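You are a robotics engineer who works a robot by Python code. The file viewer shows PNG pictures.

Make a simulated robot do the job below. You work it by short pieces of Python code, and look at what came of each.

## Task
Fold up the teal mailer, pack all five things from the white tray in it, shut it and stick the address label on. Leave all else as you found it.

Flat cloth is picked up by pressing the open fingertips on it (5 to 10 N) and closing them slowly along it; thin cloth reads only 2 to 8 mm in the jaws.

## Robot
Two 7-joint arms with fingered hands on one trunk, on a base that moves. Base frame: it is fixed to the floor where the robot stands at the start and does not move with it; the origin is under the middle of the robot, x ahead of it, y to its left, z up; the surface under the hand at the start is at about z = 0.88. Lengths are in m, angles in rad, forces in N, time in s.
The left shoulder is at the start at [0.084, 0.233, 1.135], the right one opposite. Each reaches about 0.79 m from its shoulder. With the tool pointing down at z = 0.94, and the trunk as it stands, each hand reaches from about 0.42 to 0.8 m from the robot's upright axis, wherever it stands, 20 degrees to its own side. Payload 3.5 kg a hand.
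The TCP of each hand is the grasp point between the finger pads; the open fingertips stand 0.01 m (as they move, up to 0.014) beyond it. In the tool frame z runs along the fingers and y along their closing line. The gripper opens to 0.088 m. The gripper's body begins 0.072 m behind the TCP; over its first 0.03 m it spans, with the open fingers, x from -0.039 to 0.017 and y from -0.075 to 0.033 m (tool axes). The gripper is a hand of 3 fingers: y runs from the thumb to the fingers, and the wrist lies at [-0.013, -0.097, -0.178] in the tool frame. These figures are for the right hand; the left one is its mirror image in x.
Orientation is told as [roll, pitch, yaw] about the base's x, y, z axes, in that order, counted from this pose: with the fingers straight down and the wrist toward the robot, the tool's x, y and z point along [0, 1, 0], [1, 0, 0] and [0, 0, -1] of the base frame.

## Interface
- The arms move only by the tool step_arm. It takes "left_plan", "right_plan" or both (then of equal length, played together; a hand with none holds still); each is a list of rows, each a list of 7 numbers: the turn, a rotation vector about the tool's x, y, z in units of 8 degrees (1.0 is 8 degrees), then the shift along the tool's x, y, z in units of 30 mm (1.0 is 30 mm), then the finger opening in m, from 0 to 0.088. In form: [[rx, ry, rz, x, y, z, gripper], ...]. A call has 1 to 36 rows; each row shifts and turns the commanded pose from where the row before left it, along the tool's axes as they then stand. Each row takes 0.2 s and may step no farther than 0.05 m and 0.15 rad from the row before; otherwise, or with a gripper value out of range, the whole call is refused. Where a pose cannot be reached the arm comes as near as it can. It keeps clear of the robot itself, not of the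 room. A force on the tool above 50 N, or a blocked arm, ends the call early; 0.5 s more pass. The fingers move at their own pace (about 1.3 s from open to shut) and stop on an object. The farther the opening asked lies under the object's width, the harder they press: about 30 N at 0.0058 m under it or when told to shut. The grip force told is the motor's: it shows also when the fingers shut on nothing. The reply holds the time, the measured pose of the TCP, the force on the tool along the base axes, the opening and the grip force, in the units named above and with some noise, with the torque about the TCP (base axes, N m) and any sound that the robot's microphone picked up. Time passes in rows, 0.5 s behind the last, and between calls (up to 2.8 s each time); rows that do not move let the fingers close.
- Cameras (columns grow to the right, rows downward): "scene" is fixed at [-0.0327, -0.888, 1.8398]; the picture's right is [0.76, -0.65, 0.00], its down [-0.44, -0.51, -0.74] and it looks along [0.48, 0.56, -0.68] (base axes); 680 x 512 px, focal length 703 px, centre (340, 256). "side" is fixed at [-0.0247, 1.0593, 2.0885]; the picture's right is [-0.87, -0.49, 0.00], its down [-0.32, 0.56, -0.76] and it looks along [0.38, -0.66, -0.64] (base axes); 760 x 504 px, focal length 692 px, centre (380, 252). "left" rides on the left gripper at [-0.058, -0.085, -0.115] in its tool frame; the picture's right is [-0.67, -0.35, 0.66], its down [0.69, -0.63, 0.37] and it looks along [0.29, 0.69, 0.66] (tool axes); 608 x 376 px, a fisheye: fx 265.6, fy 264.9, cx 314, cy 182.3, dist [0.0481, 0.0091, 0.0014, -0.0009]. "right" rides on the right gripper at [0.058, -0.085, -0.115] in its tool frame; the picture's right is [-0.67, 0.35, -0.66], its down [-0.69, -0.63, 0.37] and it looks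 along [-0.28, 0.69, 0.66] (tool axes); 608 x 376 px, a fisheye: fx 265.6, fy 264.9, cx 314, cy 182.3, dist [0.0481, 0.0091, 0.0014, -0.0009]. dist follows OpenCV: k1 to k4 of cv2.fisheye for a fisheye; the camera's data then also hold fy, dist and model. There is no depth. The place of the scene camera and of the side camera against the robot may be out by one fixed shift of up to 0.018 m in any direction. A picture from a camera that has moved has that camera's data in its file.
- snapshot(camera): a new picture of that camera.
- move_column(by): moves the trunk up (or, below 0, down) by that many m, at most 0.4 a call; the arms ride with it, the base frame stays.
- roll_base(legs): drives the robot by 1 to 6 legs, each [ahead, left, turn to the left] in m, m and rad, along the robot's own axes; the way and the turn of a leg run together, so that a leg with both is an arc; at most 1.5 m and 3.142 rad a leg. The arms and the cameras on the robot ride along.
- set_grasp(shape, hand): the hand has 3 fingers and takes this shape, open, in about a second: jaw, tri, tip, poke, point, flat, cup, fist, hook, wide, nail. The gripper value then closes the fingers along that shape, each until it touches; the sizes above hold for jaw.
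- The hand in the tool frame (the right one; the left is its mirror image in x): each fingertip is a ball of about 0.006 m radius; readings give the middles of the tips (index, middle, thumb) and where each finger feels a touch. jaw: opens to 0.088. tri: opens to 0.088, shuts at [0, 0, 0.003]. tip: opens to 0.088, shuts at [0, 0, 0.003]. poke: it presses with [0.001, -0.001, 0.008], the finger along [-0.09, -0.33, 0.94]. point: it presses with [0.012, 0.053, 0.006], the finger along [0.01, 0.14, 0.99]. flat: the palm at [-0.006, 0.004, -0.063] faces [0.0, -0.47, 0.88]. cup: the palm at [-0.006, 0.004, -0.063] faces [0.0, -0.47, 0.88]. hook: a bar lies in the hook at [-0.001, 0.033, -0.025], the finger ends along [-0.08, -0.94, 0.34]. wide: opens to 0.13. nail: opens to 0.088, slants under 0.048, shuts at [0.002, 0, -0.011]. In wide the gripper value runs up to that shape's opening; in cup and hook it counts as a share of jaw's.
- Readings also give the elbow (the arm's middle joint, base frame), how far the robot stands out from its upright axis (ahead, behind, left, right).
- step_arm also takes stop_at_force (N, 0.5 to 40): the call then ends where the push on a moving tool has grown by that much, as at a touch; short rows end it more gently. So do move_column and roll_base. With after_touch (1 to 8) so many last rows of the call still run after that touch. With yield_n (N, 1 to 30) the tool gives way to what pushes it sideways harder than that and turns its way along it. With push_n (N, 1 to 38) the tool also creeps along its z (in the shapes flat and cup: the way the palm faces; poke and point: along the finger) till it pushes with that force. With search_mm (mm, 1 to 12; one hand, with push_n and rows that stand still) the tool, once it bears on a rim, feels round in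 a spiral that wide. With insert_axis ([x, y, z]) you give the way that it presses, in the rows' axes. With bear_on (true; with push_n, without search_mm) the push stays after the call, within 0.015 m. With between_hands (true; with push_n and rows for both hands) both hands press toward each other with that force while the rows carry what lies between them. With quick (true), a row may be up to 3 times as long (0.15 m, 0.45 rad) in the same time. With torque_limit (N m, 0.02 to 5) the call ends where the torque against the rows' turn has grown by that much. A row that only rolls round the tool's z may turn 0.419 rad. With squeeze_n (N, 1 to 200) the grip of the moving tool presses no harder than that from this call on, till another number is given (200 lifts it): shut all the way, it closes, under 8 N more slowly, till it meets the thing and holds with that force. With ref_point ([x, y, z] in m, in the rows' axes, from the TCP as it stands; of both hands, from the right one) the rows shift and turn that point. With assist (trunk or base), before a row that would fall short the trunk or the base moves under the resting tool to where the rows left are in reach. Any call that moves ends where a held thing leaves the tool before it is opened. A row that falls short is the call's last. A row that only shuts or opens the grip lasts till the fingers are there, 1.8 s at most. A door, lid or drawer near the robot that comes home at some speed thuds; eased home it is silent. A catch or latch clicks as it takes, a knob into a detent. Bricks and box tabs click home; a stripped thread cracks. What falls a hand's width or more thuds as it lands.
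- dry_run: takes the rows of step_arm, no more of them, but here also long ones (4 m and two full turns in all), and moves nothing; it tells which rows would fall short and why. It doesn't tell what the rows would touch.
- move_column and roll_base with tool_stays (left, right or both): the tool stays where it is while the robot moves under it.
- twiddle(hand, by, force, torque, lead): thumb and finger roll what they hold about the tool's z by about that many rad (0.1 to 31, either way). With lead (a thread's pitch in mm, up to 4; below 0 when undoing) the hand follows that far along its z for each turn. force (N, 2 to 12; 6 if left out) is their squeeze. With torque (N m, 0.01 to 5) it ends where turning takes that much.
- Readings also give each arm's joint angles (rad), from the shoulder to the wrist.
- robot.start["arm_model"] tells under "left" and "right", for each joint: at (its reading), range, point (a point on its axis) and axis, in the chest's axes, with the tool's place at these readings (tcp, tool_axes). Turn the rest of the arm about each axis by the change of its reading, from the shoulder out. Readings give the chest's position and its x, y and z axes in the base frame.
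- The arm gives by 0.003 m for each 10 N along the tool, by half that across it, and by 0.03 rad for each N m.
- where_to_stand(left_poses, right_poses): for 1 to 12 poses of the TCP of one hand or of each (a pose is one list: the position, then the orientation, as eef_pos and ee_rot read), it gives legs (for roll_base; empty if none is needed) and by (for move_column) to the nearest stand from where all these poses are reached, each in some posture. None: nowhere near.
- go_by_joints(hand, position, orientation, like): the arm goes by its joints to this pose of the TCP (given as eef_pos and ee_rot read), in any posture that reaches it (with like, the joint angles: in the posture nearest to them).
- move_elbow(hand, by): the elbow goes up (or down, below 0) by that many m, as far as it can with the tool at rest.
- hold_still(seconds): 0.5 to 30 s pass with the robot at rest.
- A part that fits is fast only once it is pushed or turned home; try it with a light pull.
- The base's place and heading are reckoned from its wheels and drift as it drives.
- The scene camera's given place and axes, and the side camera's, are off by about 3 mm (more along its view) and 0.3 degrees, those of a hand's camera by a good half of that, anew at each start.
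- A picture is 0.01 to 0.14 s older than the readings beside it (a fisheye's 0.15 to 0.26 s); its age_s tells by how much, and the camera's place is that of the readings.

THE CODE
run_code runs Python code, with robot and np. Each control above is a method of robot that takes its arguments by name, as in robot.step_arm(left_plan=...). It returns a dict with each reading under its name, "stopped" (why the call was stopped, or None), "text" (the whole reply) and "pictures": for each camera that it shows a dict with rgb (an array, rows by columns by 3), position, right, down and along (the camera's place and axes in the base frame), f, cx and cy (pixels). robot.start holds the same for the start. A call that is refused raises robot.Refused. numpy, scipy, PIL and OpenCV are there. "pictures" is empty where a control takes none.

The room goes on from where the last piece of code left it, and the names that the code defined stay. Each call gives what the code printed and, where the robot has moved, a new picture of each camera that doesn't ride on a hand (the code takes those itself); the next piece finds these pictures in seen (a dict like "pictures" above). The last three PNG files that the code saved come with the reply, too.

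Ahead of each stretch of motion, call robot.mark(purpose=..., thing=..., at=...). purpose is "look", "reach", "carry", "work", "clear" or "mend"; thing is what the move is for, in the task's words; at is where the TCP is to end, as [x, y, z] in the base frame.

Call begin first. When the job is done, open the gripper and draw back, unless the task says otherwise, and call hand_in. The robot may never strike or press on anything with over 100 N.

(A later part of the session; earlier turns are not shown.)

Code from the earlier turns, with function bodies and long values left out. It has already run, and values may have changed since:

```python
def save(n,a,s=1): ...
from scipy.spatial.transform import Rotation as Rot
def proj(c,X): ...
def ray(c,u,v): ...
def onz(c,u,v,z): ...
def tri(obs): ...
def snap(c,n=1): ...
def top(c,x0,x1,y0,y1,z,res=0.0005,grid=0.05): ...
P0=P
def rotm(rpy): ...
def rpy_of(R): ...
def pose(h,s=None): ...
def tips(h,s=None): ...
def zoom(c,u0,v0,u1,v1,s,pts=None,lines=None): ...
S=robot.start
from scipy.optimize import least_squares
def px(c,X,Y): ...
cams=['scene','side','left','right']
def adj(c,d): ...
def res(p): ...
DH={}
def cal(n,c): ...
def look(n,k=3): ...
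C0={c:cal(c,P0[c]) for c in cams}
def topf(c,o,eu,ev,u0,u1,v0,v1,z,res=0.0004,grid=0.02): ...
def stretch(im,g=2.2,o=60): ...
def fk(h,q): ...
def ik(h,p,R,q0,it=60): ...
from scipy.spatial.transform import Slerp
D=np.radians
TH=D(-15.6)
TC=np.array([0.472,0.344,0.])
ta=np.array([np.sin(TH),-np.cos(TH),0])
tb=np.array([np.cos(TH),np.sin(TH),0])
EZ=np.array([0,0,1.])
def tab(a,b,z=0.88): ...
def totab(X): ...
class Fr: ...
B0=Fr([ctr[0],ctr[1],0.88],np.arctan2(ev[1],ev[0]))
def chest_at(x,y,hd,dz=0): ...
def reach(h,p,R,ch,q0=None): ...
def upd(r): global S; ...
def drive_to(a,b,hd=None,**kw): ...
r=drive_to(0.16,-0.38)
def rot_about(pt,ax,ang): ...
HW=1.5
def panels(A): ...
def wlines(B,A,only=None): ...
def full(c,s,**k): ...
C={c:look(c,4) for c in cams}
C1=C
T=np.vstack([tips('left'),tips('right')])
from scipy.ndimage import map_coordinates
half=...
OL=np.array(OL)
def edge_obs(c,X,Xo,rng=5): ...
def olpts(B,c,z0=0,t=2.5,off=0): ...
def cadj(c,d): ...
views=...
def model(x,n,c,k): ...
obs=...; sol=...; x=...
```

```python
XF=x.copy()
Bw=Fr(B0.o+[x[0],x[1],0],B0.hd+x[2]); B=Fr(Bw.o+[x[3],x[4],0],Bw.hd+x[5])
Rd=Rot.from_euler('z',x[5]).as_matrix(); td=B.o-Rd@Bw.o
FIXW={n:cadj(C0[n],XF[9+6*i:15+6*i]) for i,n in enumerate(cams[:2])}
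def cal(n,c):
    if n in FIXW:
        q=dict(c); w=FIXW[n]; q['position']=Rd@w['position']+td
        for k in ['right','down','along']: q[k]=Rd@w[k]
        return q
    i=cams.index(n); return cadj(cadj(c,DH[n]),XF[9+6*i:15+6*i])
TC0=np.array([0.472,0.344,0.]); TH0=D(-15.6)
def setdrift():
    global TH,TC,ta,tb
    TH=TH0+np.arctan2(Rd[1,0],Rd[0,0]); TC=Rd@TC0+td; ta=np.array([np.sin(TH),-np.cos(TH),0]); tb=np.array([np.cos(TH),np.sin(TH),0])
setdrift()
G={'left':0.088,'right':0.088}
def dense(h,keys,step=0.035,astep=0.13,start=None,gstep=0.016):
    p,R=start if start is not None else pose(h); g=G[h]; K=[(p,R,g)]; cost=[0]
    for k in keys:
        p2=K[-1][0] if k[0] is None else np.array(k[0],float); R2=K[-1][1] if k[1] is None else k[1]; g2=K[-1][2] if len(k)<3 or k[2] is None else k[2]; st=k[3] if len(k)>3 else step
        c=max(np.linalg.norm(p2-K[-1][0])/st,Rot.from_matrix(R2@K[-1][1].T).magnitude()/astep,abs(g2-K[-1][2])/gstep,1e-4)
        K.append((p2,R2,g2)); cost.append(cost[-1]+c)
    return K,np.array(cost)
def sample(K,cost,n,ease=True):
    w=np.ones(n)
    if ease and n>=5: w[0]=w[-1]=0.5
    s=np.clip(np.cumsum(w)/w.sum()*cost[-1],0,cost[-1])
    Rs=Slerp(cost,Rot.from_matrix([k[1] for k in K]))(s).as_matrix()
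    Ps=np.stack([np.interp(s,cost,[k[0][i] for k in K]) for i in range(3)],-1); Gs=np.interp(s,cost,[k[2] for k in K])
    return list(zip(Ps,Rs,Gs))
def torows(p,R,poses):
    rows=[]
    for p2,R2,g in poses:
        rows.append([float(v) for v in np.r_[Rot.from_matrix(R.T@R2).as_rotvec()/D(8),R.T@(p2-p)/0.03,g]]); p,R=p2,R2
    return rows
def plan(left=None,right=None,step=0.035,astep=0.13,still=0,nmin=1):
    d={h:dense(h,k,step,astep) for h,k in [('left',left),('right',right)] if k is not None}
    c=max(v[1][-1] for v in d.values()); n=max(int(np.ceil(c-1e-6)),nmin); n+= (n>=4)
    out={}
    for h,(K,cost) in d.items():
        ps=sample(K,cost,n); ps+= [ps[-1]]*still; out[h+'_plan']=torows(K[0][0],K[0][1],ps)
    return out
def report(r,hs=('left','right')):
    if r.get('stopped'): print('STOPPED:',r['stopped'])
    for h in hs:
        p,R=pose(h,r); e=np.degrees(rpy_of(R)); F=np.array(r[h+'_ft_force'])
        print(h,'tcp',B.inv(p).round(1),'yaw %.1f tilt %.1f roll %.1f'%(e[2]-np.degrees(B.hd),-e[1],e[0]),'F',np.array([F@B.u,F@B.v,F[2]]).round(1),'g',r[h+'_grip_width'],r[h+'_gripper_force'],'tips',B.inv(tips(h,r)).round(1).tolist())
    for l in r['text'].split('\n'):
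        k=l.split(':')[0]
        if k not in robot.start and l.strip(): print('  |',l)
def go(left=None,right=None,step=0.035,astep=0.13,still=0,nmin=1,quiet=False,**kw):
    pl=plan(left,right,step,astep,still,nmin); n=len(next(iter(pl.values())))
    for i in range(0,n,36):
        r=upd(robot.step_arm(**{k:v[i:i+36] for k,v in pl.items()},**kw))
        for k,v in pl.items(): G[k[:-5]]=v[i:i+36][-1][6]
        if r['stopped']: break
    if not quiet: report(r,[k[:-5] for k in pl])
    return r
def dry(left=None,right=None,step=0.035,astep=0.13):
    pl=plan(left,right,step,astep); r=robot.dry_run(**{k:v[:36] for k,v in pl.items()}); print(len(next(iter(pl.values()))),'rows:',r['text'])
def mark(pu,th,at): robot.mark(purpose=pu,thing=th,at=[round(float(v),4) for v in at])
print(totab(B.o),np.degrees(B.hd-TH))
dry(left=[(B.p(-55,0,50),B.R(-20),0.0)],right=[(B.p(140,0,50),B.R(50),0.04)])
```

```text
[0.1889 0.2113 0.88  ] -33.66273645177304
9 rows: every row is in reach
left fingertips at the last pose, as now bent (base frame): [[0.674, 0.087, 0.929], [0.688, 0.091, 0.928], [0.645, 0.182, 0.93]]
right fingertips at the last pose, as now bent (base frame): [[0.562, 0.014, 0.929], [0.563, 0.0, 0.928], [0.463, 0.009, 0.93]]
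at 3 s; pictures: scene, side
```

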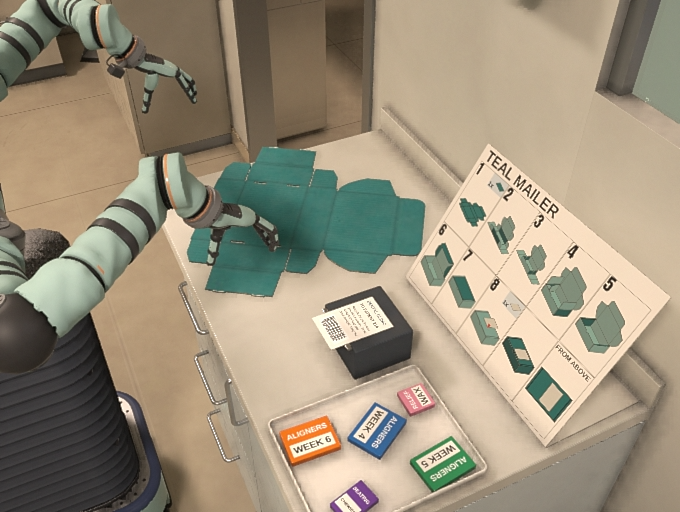

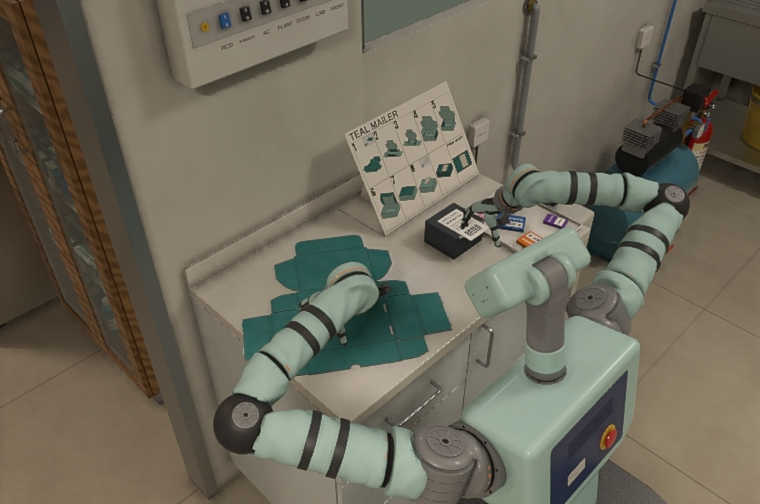

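```python
mark('reach','teal mailer',B.p(140,0,45))
r=upd(robot.set_grasp(shape='nail',hand='right')); print(r['right_fingertips'],r['right_grip_width'])
r=go(left=[(B.p(-55,-5,45),B.R(-15),0.0)],right=[(B.p(140,0,45),B.R(50),0.04)],still=1)
print(r['text'])
C={c:look(c,3) for c in cams}
save('a.png',full(C['left'],2.5,lines=wlines(B,{}),pts=tips('right')))
save('b.png',full(C['right'],2.5,lines=wlines(B,{}),pts=tips('right')))
T=np.vstack([tips('left'),tips('right')])
save('c.png',zoom(C['scene'],130,80,400,310,5.5,T))
```

```text
[[0.0007, 0.0488, 0.0027], [-0.0069, -0.0034, -0.0371], [0.0, -0.0502, 0.0006]] 0.0879
left tcp [-55.4  -8.3  47.9] yaw -15.1 tilt 0.1 roll -0.1 F [1.  0.4 0. ] g 0.0 30.5 tips [[-50.7, -9.8, 45.7], [-63.1, -6.5, 46.4], [-56.2, -7.9, 47.5]]
right tcp [137.7  -2.9  46.8] yaw 49.9 tilt -0.0 roll -0.2 F [ 0.4 -0.2  0.5] g 0.0403 0.1 tips [[117.4, 13.3, 56.9], [145.1, 0.8, 87.2], [156.8, -20.9, 58.3]]
  | left joints allow a turn about the tool's z of: [0.873, -2.094]
  | right joints allow a turn about the tool's z of: [1.047, -2.269]
time_s: 6.7
left_eef_pos: [0.6587, 0.141, 0.9279]
left_ee_rot: [-0.002, -0.001, -1.135]
left_ft_force: [-0.5, -0.9, 0.0]
left_torque: [0.02, 0.02, -0.02]
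left_grip_width: 0.0
left_gripper_force: 30.5
left_shape: jaw
left_fingertips: [[-0.0049, -0.0002, 0.0022], [0.0079, -0.0003, 0.0015], [0.0009, 0.0002, 0.0004]]
left_joint angles: [1.361, 0.576, -0.857, 1.346, 1.564, -1.36, 0.461]
left_elbow: [0.5005, 0.4868, 1.0546]
right_eef_pos: [0.5144, 0.0126, 0.9268]
right_ee_rot: [-0.003, 0.0, -0.001]
right_ft_force: [-0.4, -0.1, 0.5]
right_torque: [-0.03, -0.01, 0.0]
right_grip_width: 0.0403
right_gripper_force: 0.1
right_shape: nail
right_fingertips: [[0.0006, 0.0259, -0.0101], [-0.0077, -0.0033, -0.0404], [0.0014, -0.0262, -0.0115]]
right_joint angles: [1.304, 1.124, -1.072, 2.103, 1.363, -1.464, 1.485]
right_elbow: [0.2276, -0.2182, 1.1049]
left joints allow a turn about the tool's z of: [0.873, -2.094]
right joints allow a turn about the tool's z of: [1.047, -2.269]
trunk travel left (down, up): [-0.2, 0.255]
robot x, y, heading: [0.0612, 0.2955, -0.282]
stands out: [0.654, 0.232, 0.382, 0.507]
chest position: [0.0856, 0.2854, 1.1212]
chest axes: [[0.9467, -0.2707, -0.1747], [0.275, 0.9614, 0.0005], [0.1679, -0.0485, 0.9846]]
at 7 s; pictures: scene, side, a.png, b.png, c.png
```

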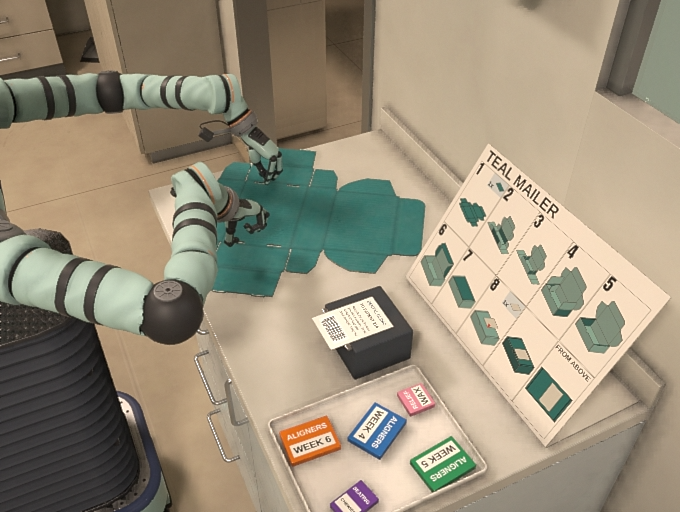

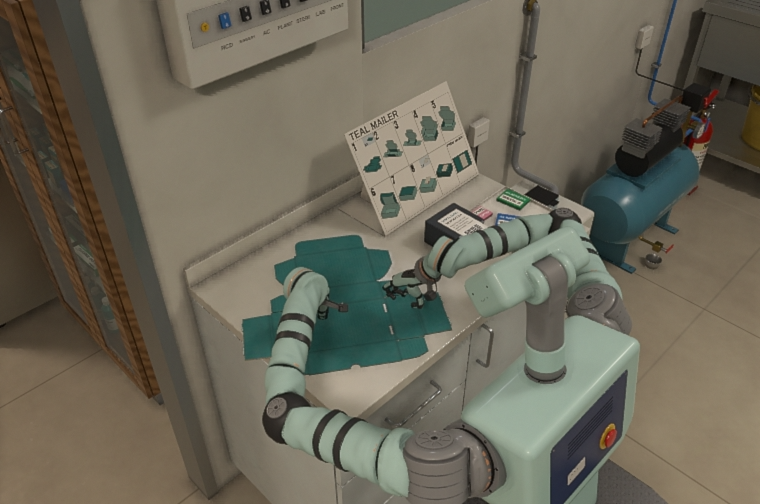

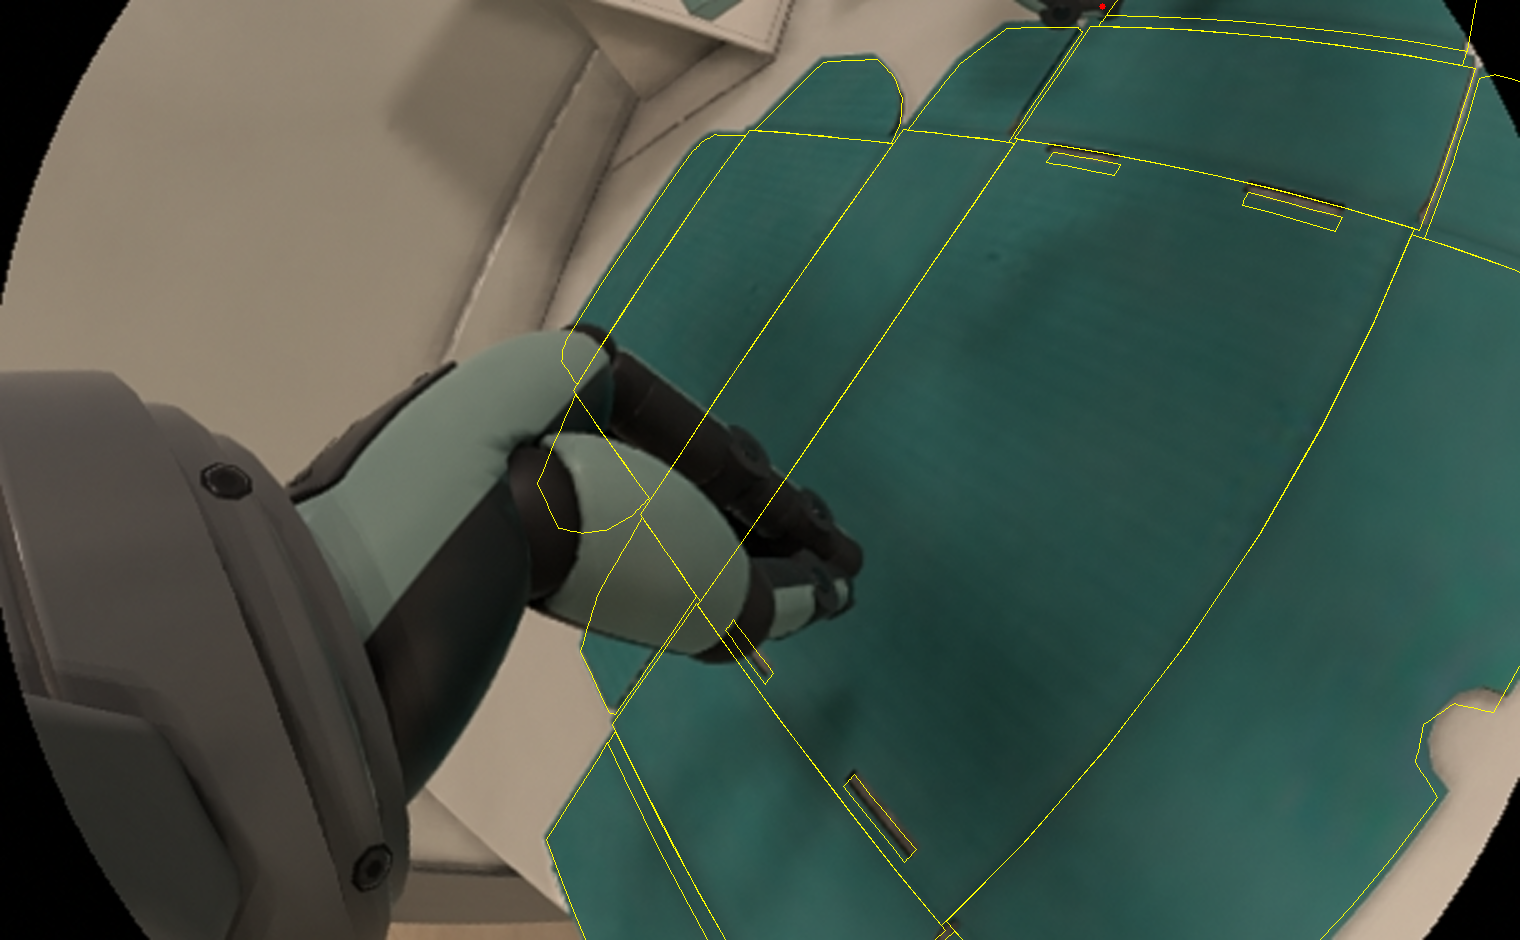

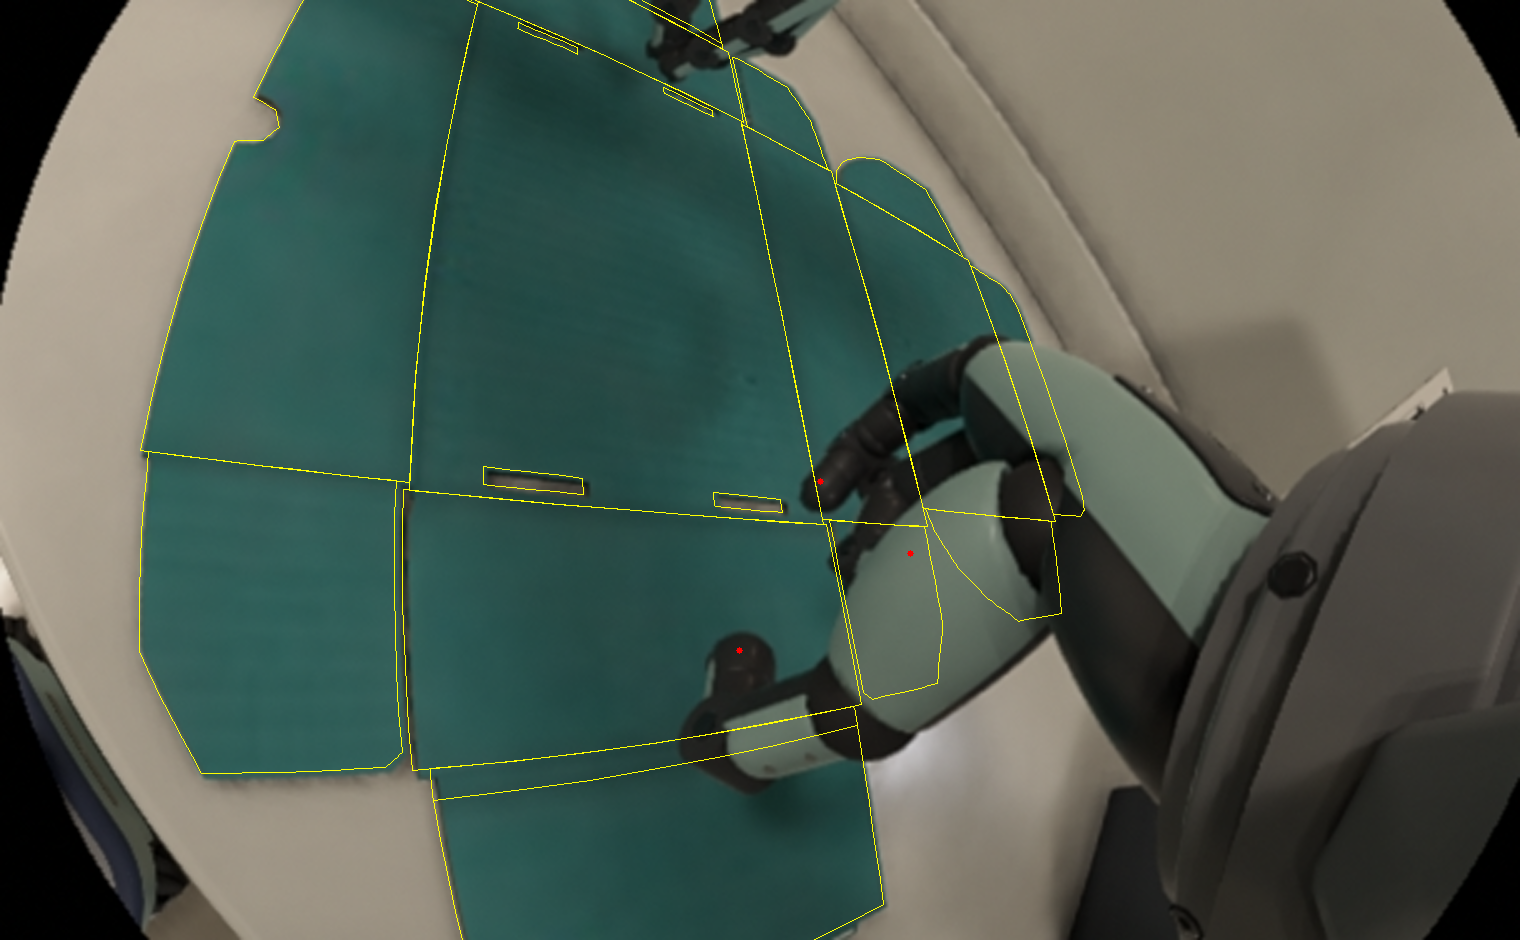

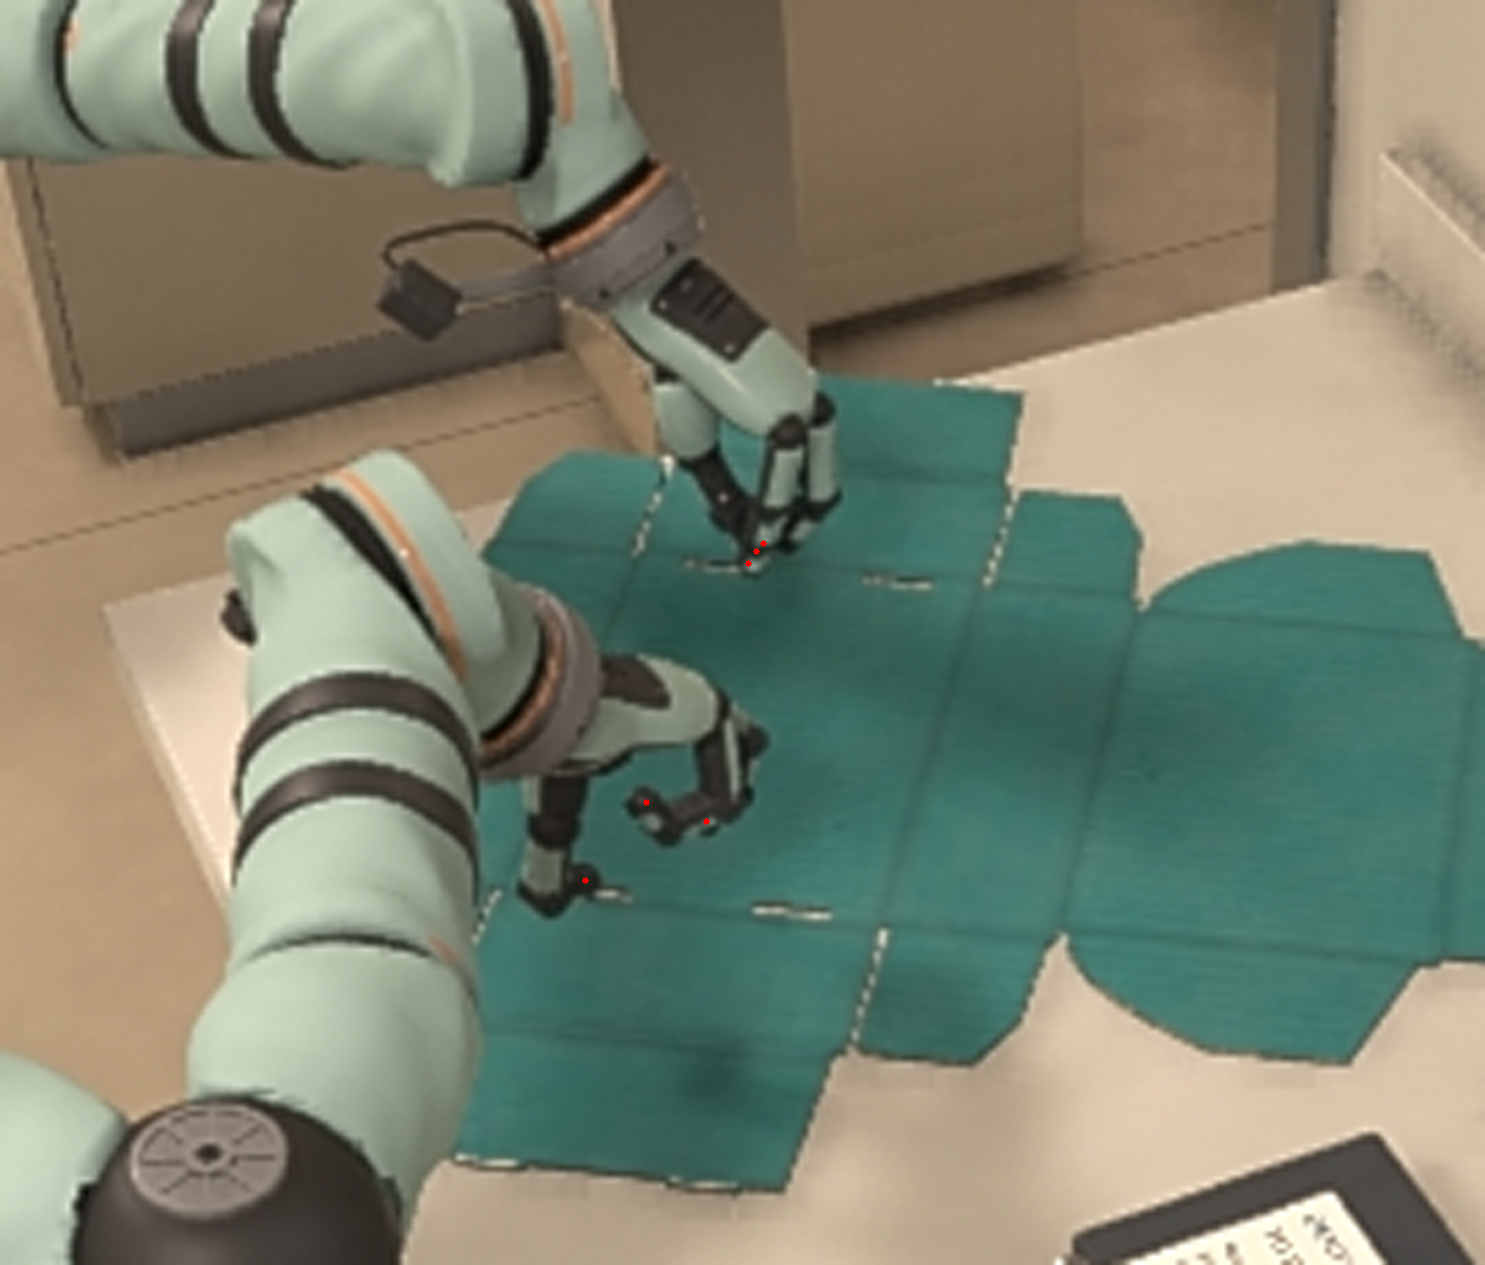

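```python
CAMT={}
for h in ['left','right']:
    p_,R_=pose(h,robot.start); c=P0[h]
    CAMT[h]=(R_.T@(np.array(c['position'])-p_),R_.T@np.array([c[k] for k in ['right','down','along']]).T)
def pose_now(h):
    c=robot.snapshot(camera=h)['pictures'][h]; Rc=np.array([c[k] for k in ['right','down','along']]).T
    R=Rot.from_matrix(Rc@CAMT[h][1].T).as_matrix(); return np.array(c['position'])-R@CAMT[h][0],R
for h in ['left','right']: print(B.inv(pose_now(h)[0]),B.inv(pose(h)[0]))
C={c:look(c,8) for c in cams}
def gam(im,g=0.55): return (255*(im/255.)**g).astype(np.uint8)
save('a.png',gam(zoom(C['right'],255,125,425,330,6.5)))
save('b.png',gam(zoom(C['scene'],212,190,282,255,18)))
save('c.png',gam(zoom(C['side'],375,260,450,315,18)))
```

```text
[-54.1055 -10.1004  49.6712] [-55.4275  -8.2876  47.9   ]
[137.4437  -1.7076  45.1923] [137.6522  -2.8765  46.8   ]
at 7 s; pictures: a.png, b.png, c.png
```

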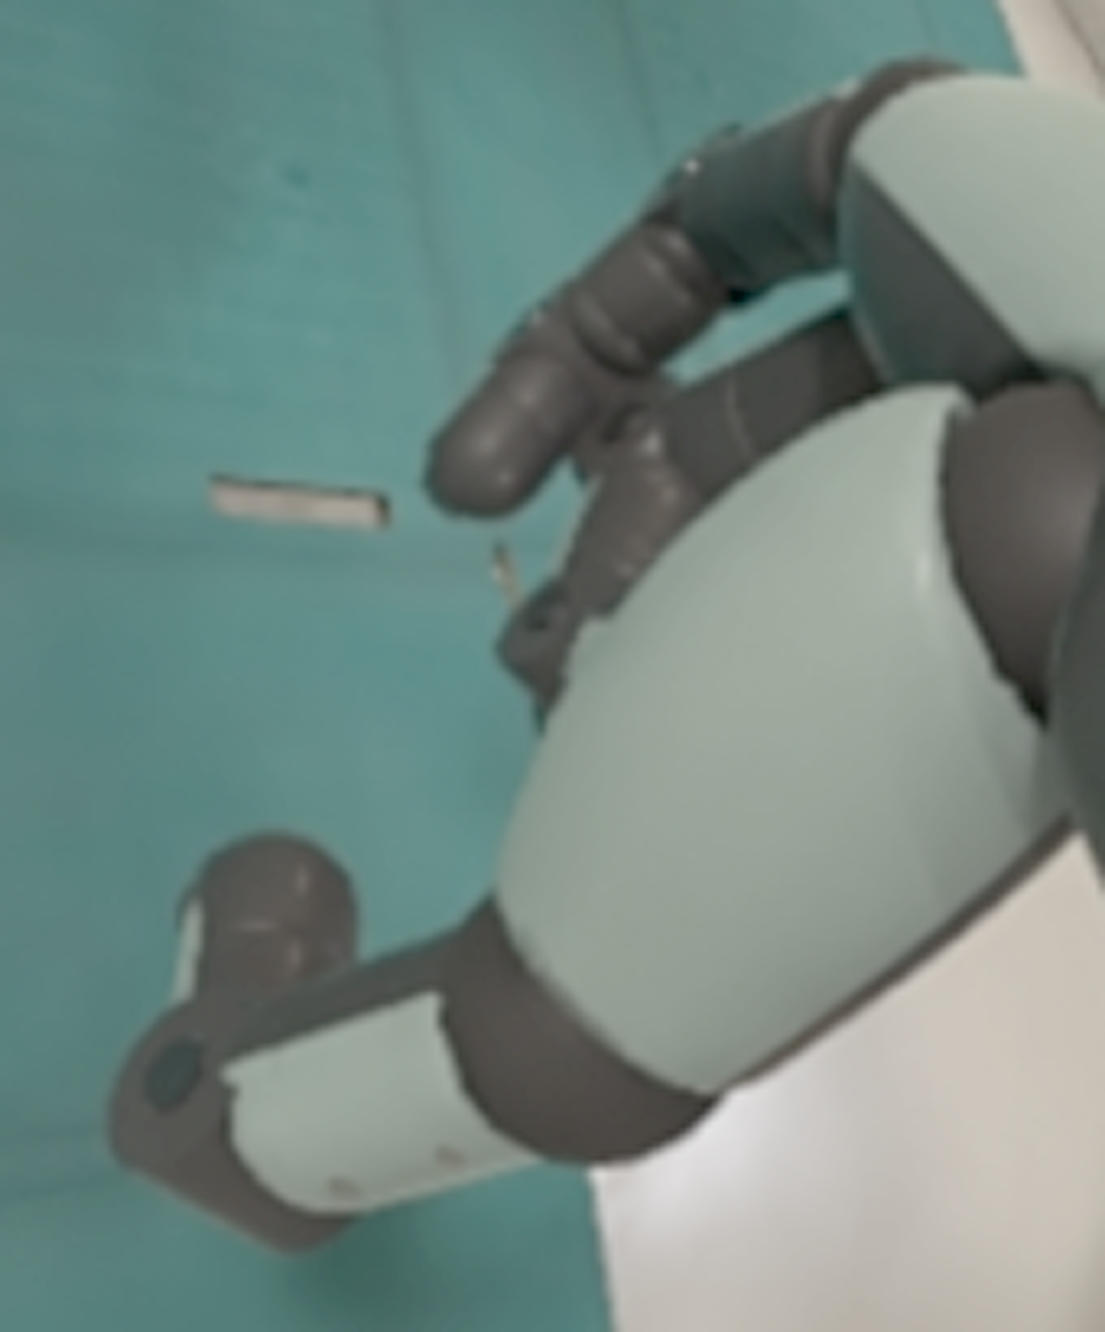

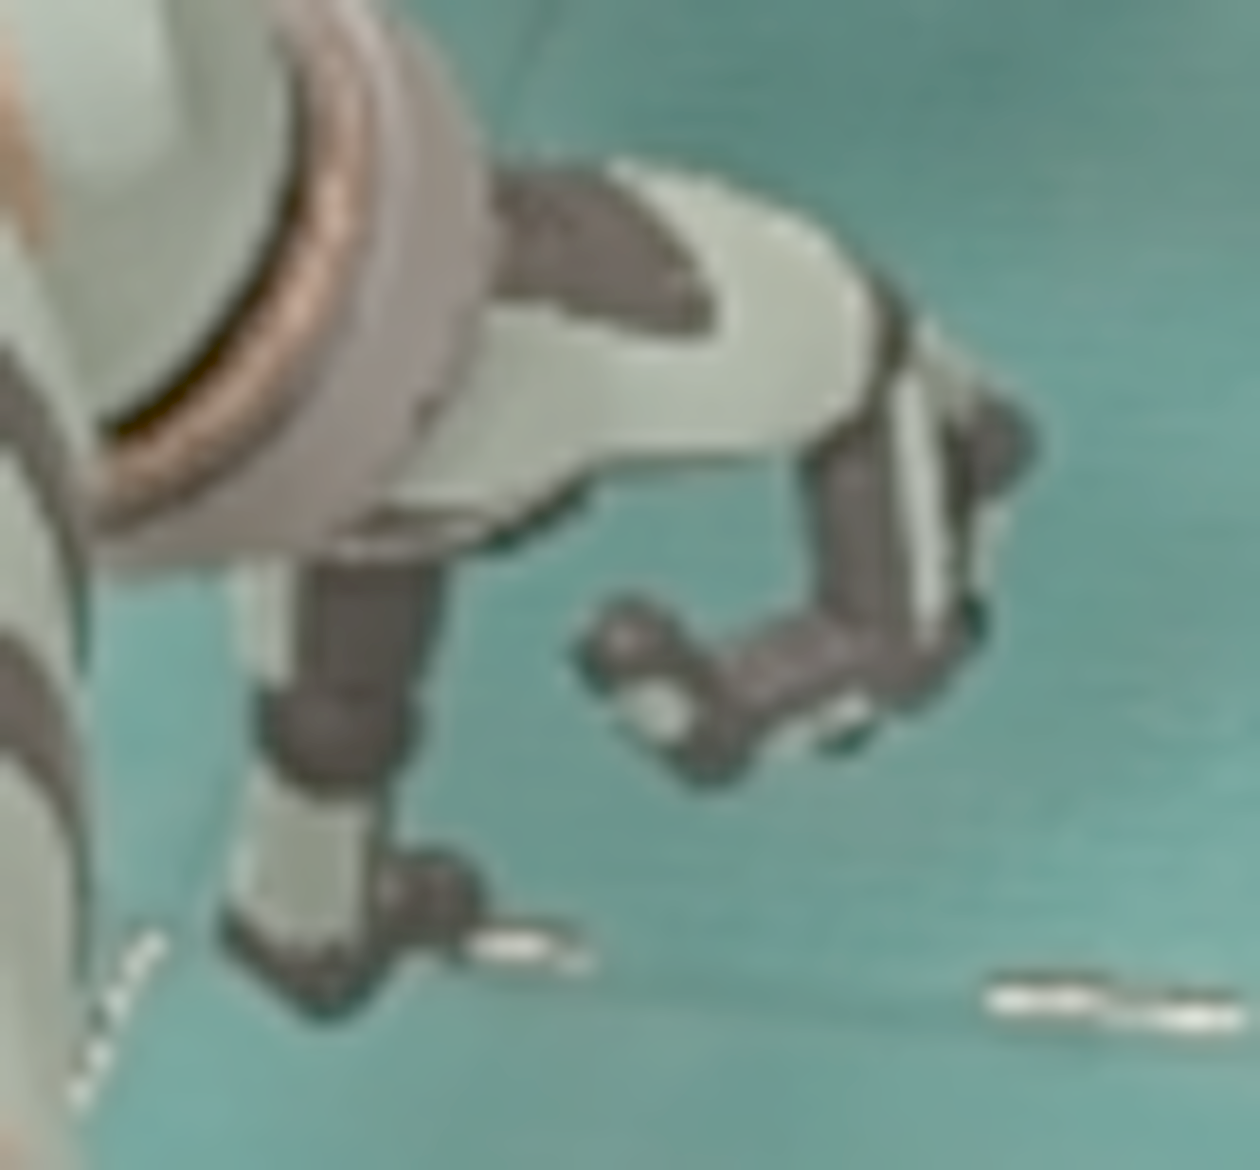

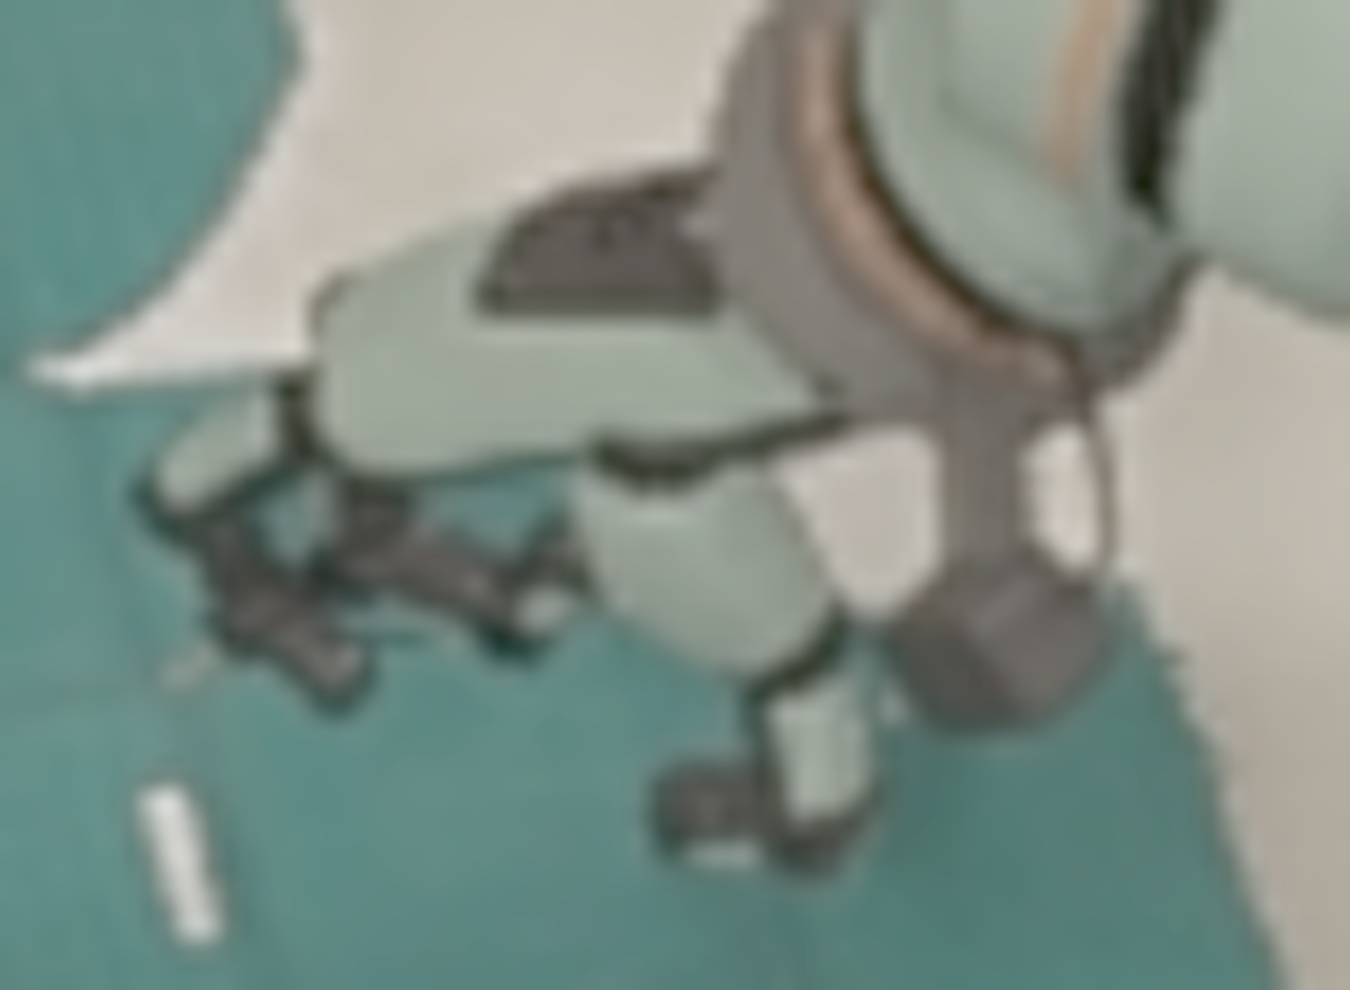

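```python
for h in ['left','right']:
    for i in range(3): 
        p_,R_=pose_now(h); print(h,B.inv(p_),np.degrees(rpy_of(R_)))
    print(np.degrees(S[h+'_ee_rot']),CAMT[h][0], r['pictures'].keys())
    cp=np.array(S['chest position']); cR=np.array(S['chest axes']).T
    pp,RR,_,_=fk(h,S[h+'_joint angles']); print('fk',B.inv(cp+cR@pp))
    if h in r['pictures']: print(r['pictures'][h]['position'],robot.snapshot(camera=h)['pictures'][h]['position'])
```

```text
left [-54.1055 -10.1004  49.6712] [ -0.1841   0.0189 -64.8144]
left [-54.1055 -10.1004  49.6712] [ -0.1841   0.0189 -64.8144]
left [-54.1055 -10.1004  49.6712] [ -0.1841   0.0189 -64.8144]
[ -0.1146  -0.0573 -65.0307] [-0.0576 -0.0833 -0.1165] dict_keys([])
fk [-53.0016 -10.3394  51.1102]
right [137.4437  -1.7076  45.1923] [-0.2198  0.0073 -0.0378]
right [137.4437  -1.7076  45.1923] [-0.2198  0.0073 -0.0378]
right [137.4437  -1.7076  45.1923] [-0.2198  0.0073 -0.0378]
[-0.1719  0.     -0.0573] [ 0.0585 -0.0874 -0.116 ] dict_keys([])
fk [138.5374  -5.547   48.0837]
at 7 s; pictures: none, as the robot has not moved
```

```python
def zp(u0,v0,s): return lambda X,Y:(u0+(X+.5)/s-.5,v0+(Y+.5)/s-.5)
zr,zs,zd=zp(255,125,6.5),zp(212,190,18),zp(375,260,18)
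p_,R_=pose('right')
for n,ob in dict(ttip=[(C['right'],*zr(275,912)),(C['scene'],*zs(432,895)),(C['side'],*zd(700,805))],
  tip_j=[(C['right'],*zr(235,1130)),(C['scene'],*zs(315,960)),(C['side'],*zd(815,830))],
  tmcp=[(C['right'],*zr(590,1030)),(C['scene'],*zs(338,730)),(C['side'],*zd(795,660))],
  itip=[(C['right'],*zr(482,465)),(C['side'],*zd(332,672))],
  idip=[(C['right'],*zr(560,350)),(C['side'],*zd(258,605))],
  ipip=[(C['right'],*zr(705,225)),(C['side'],*zd(185,505))],
  imcp=[(C['right'],*zr(900,140)),(C['side'],*zd(310,410))],
  mtip=[(C['scene'],*zs(632,648)),(C['side'],*zd(565,555))],
  mdip=[(C['scene'],*zs(712,738)),(C['side'],*zd(515,620)),(C['right'],*zr(560,650))],
  mpip=[(C['scene'],*zs(895,660)),(C['side'],*zd(355,555))]).items():
    X,e=tri(ob); print(n,(R_.T@(X-p_)*1000).round(1),e)
print(S['right_fingertips'])
```

```text
ttip [  0.2 -28.4 -13.7] [0.0008, 0.0009, 0.0002]
tip_j [ -2.3 -44.8 -15.6] [0.0013, 0.0008, 0.0008]
tmcp [ -3.4 -39.6 -44.6] [0.0014, 0.0016, 0.0017]
itip [-3.6 27.9 -7.3] [0.0009, 0.0009]
idip [ -1.5  38.1 -16.3] [0.0012, 0.0012]
ipip [ -1.7  49.2 -30.5] [0.0003, 0.0003]
imcp [  5.6  26.9 -63. ] [0.0007, 0.0007]
mtip [ -8.   -4.1 -40.7] [0.0002, 0.0002]
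mdip [ -9.    3.3 -23.4] [0.0009, 0.0011, 0.0018]
mpip [-10.5  27.7 -23.5] [0.0008, 0.0008]
[[0.0006, 0.0259, -0.0101], [-0.0077, -0.0033, -0.0404], [0.0014, -0.0262, -0.0115]]
at 7 s; pictures: none, as the robot has not moved
```

```python
x_,y_,h_=S['robot x, y, heading']; print(totab(np.array([x_,y_,0])),np.degrees(h_-TH))
B1=Fr(tab(0.12,0.112),TH)
TH_N=np.array([0.0014,-0.0262,-0.0115])
def mir(h,t): return np.array(t)*([-1,1,1] if h=='left' else 1)
def at(h,X,R,t): return X-R@mir(h,t)
def Ru(B,a): return Rot.from_rotvec(B.u*D(a)).as_matrix()
def Rv(B,a): return Rot.from_rotvec(B.v*D(a)).as_matrix()
Rf=B1.R(0,28); Rl=B1.R(-65,25); Rp=B1.R(-70,0)
tests=[('front','left',at('left',B1.p(-50,-128,-8),Rf,TH_N),Rf),('frontb','left',at('left',B1.p(-50,-150,-8),Rf,TH_N),Rf),('flap','left',at('left',B1.p(-135,185,-8),Rl,TH_N),Rl),('pinch','left',B1.p(-98,190,15),Rp),
('up45','left',B1.p(-98,141,98),Ru(B1,35)@Rp),('up115','left',B1.p(-98,5,100),Ru(B1,80)@Rp),('side','left',B1.p(-220,0,0),B1.R(-90,28)),('ear','left',B1.p(-160,95,30),B1.R(-80,35)),('hold','right',B1.p(65,-10,10),B1.R(65))]
for dz in [0,0.05,0.08]:
    ch=(np.array(S['chest position'])+dz*EZ,np.array(S['chest axes']).T)
    for n,h,p_,R_ in tests:
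        q,e,d,bend,el=reach(h,p_,R_,ch,S[h+'_joint angles']); print(dz,n,'err %.4f d %.3f bend %.0f'%(e,d,bend),q.round(2),totab(el).round(2))
```

```text
[ 0.1573 -0.3817  0.    ] 0.12204831440251104
0 front err 0.0012 d 0.245 bend 98 [ 0.51  0.54 -0.99  2.48  0.24 -2.13  1.81] [-0.2  -0.19  0.87]
0 frontb err 0.0070 d 0.245 bend 62 [-0.25 -0.18 -0.66  2.48 -0.33 -1.28  0.55] [-0.01 -0.42  0.84]
0 flap err 0.0002 d 0.572 bend 62 [ 1.17  0.53 -0.41  0.69  2.11 -1.28 -0.9 ] [-0.16 -0.03  1.01]
0 pinch err 0.0001 d 0.581 bend 73 [ 1.44  0.48 -0.66  0.53  1.97 -1.53 -0.61] [-0.12 -0.    1.07]
0 up45 err 0.0002 d 0.435 bend 49 [ 1.11  0.91 -0.67  1.68  1.44 -1.   -0.3 ] [-0.26 -0.07  1.04]
0 up115 err 0.0003 d 0.279 bend 31 [ 0.5   1.05 -0.66  2.35 -0.3  -0.62  0.38] [-0.32 -0.2   0.97]
0 side err 0.0001 d 0.488 bend 82 [ 0.66  0.96 -0.29  1.39  2.65 -1.73 -0.85] [-0.3  -0.16  0.97]
0 ear err 0.0001 d 0.526 bend 75 [ 0.89  0.75 -0.3   1.14  2.5  -1.56 -0.85] [-0.24 -0.1   0.97]
0 hold err 0.0001 d 0.392 bend 55 [ 1.3   0.86 -1.11  1.89  1.58 -1.13  0.47] [ 0.54 -0.04  1.07]
0.05 front err 0.0003 d 0.273 bend 93 [ 0.51  0.62 -1.12  2.37  0.1  -1.98  1.91] [-0.22 -0.2   0.92]
0.05 frontb err 0.0001 d 0.262 bend 95 [ 0.48  0.62 -1.17  2.42  0.07 -2.04  1.95] [-0.22 -0.21  0.92]
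0.05 flap err 0.0002 d 0.585 bend 62 [ 1.2   0.44 -0.37  0.44  2.14 -1.28 -1.12] [-0.13 -0.03  1.06]
0.05 pinch err 0.0003 d 0.588 bend 70 [ 1.43  0.39 -0.65  0.35  1.94 -1.44 -0.79] [-0.09 -0.    1.11]
0.05 up45 err 0.0003 d 0.440 bend 44 [ 1.03  0.89 -0.71  1.66  1.35 -0.89 -0.36] [-0.26 -0.08  1.07]
0.05 up115 err 0.0002 d 0.307 bend 24 [ 0.37  0.93 -0.66  2.24 -0.54 -0.48  0.39] [-0.31 -0.23  0.98]
0.05 side err 0.0002 d 0.504 bend 82 [ 0.64  0.9  -0.33  1.29  2.62 -1.72 -0.98] [-0.29 -0.16  1.01]
0.05 ear err 0.0002 d 0.539 bend 75 [ 0.86  0.69 -0.31  1.03  2.49 -1.57 -0.97] [-0.23 -0.1   1.01]
0.05 hold err 0.0001 d 0.402 bend 50 [ 1.23  0.82 -1.17  1.84  1.46 -1.03  0.42] [ 0.54 -0.04  1.09]
0.08 front err 0.0003 d 0.295 bend 87 [ 0.44  0.61 -1.12  2.29 -0.03 -1.84  1.87] [-0.22 -0.22  0.95]
0.08 frontb err 0.0000 d 0.284 bend 89 [ 0.41  0.61 -1.17  2.33 -0.07 -1.89  1.9 ] [-0.22 -0.23  0.94]
0.08 flap err 0.0042 d 0.590 bend 62 [ 1.27  0.37 -0.35  0.19  2.18 -1.28 -1.31] [-0.11 -0.02  1.1 ]
0.08 pinch err 0.0034 d 0.590 bend 66 [ 1.44  0.33 -0.66  0.19  1.97 -1.37 -0.93] [-0.07 -0.    1.14]
0.08 up45 err 0.0000 d 0.445 bend 40 [ 0.99  0.86 -0.74  1.63  1.31 -0.82 -0.4 ] [-0.26 -0.09  1.08]
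0.08 up115 err 0.0001 d 0.326 bend 18 [ 0.3   0.85 -0.63  2.17 -0.69 -0.37  0.4 ] [-0.29 -0.25  0.99]
0.08 side err 0.0003 d 0.515 bend 82 [ 0.63  0.85 -0.35  1.22  2.59 -1.72 -1.05] [-0.28 -0.16  1.03]
0.08 ear err 0.0001 d 0.550 bend 76 [ 0.85  0.65 -0.31  0.94  2.48 -1.59 -1.05] [-0.22 -0.1   1.03]
0.08 hold err 0.0002 d 0.411 bend 47 [ 1.19  0.8  -1.21  1.79  1.4  -0.96  0.39] [ 0.54 -0.05  1.11]
at 7 s; pictures: none, as the robot has not moved
```

```python
def dry1(left=None,right=None):
    pl={}
    for h,ks in [('left',left),('right',right)]:
        if ks: pl[h+'_plan']=torows(*pose(h),[(k[0],k[1],k[2] if len(k)>2 else G[h]) for k in ks])
    n=max(len(v) for v in pl.values())
    for k,v in pl.items(): v+= [[0,0,0,0,0,0,v[-1][6]]]*(n-len(v))
    print(robot.dry_run(**pl)['text'])
Rf=B1.R(5,26); hold=(B1.p(70,-10,9),B1.R(60))
dry1(left=[(B1.p(-80,0,9),B1.R(-15)),(at('left',B1.p(-40,-150,10),Rf,TH_N),Rf),(at('left',B1.p(-40,-146,-9),Rf,TH_N),Rf),(at('left',B1.p(-40,-126,-8),Rf,TH_N),Rf),(at('left',B1.p(-40,-45,50),B1.R(5,10),TH_N),B1.R(5,10))],right=[hold])
dry1(left=[(at('left',B1.p(-150,165,-8),Rl,TH_N),Rl),(at('left',B1.p(-130,180,-8),Rl,TH_N),Rl),(B1.p(-98,180,15),Rp),(B1.p(-98,141,98),Ru(B1,35)@Rp),(B1.p(-98,5,100),Ru(B1,80)@Rp)],right=[hold])
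```

```text
every row is in reach
left fingertips at the last pose, as now bent (base frame): [[0.541, 0.233, 0.919], [0.543, 0.245, 0.92], [0.542, 0.239, 0.921]]
right fingertips at the last pose, as now bent (base frame): [[0.535, 0.144, 0.899], [0.52, 0.117, 0.928], [0.497, 0.107, 0.899]]
every row is in reach
left fingertips at the last pose, as now bent (base frame): [[0.58, 0.281, 0.974], [0.582, 0.285, 0.986], [0.579, 0.283, 0.98]]
right fingertips at the last pose, as now bent (base frame): [[0.535, 0.144, 0.899], [0.52, 0.117, 0.928], [0.497, 0.107, 0.899]]
at 7 s; pictures: scene, side
```

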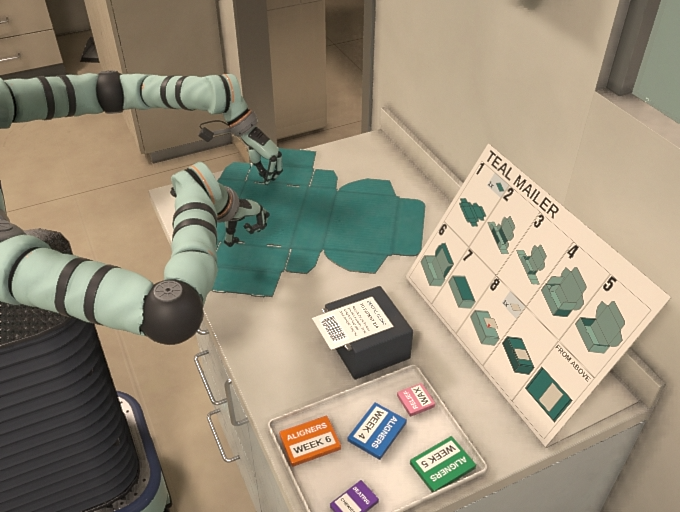

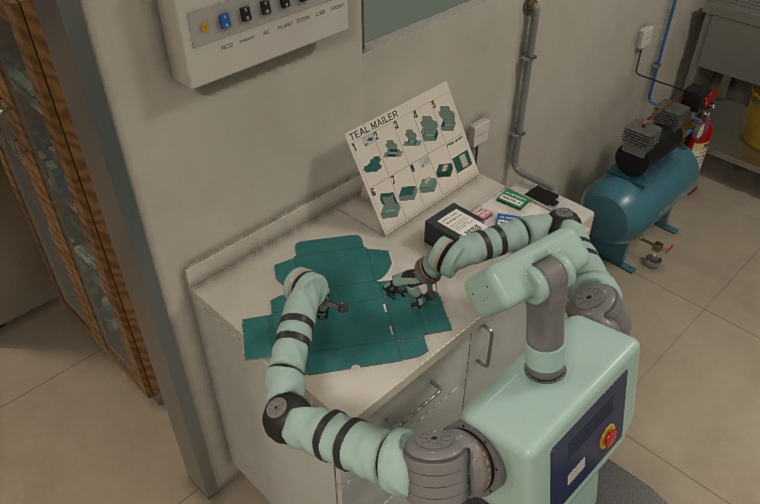

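```python
mark('reach','teal mailer',B.p(65,0,11))
r=upd(robot.set_grasp(shape='jaw',hand='right')); G['right']=0.088
r=go(left=[(B.p(-85,0,30),B.R(-15),0.0),(B.p(-85,0,17),B.R(-15),0.0,0.012)],right=[(B.p(68,0,30),B.R(68),0.0),(B.p(66,0,17),B.R(70),0.0,0.012)],still=1)
def stay(hs,n=3,**kw):
    r=upd(robot.step_arm(**{h+'_plan':[[0,0,0,0,0,0,G[h]]]*n for h in hs},**kw)); report(r,hs); return r
r=stay(['left','right'],4,push_n=5)
```

```text
left tcp [-83.2   2.2  17.8] yaw -14.8 tilt -0.1 roll -0.2 F [ 0.2  0.4 -0.7] g 0.0 30.3 tips [[-79.0, -1.2, 16.4], [-91.5, 5.7, 15.9], [-83.8, 5.7, 16.7]]
right tcp [67.2  1.2 15.6] yaw 69.9 tilt -0.0 roll -0.2 F [ 0.2  0.6 -0.5] g 0.0016 0.2 tips [[63.2, -3.0, 12.1], [67.1, 11.6, 12.4], [76.7, -2.3, 12.7]]
  | left joints allow a turn about the tool's z of: [0.698, -2.094]
  | right joints allow a turn about the tool's z of: [1.571, -2.269]
left tcp [-83.7   2.2  13.1] yaw -15.5 tilt 0.2 roll -0.0 F [-0.  2.  4.] g 0.0 30.4 tips [[-81.2, -2.9, 13.5], [-91.9, 4.2, 10.7], [-84.1, 8.5, 15.0]]
right tcp [66.   2.  11.7] yaw 69.8 tilt 0.1 roll -0.2 F [-0.5 -0.9  5. ] g 0.0 30.2 tips [[66.5, -4.0, 10.3], [69.8, 10.2, 9.9], [64.7, 2.8, 11.5]]
  | left_mean force: [0.49, -0.27, 1.7]
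  | right_mean force: [0.14, 0.02, 2.52]
  | left joints allow a turn about the tool's z of: [0.698, -2.094]
  | right joints allow a turn about the tool's z of: [1.571, -2.269]
at 11 s; pictures: scene, side
```

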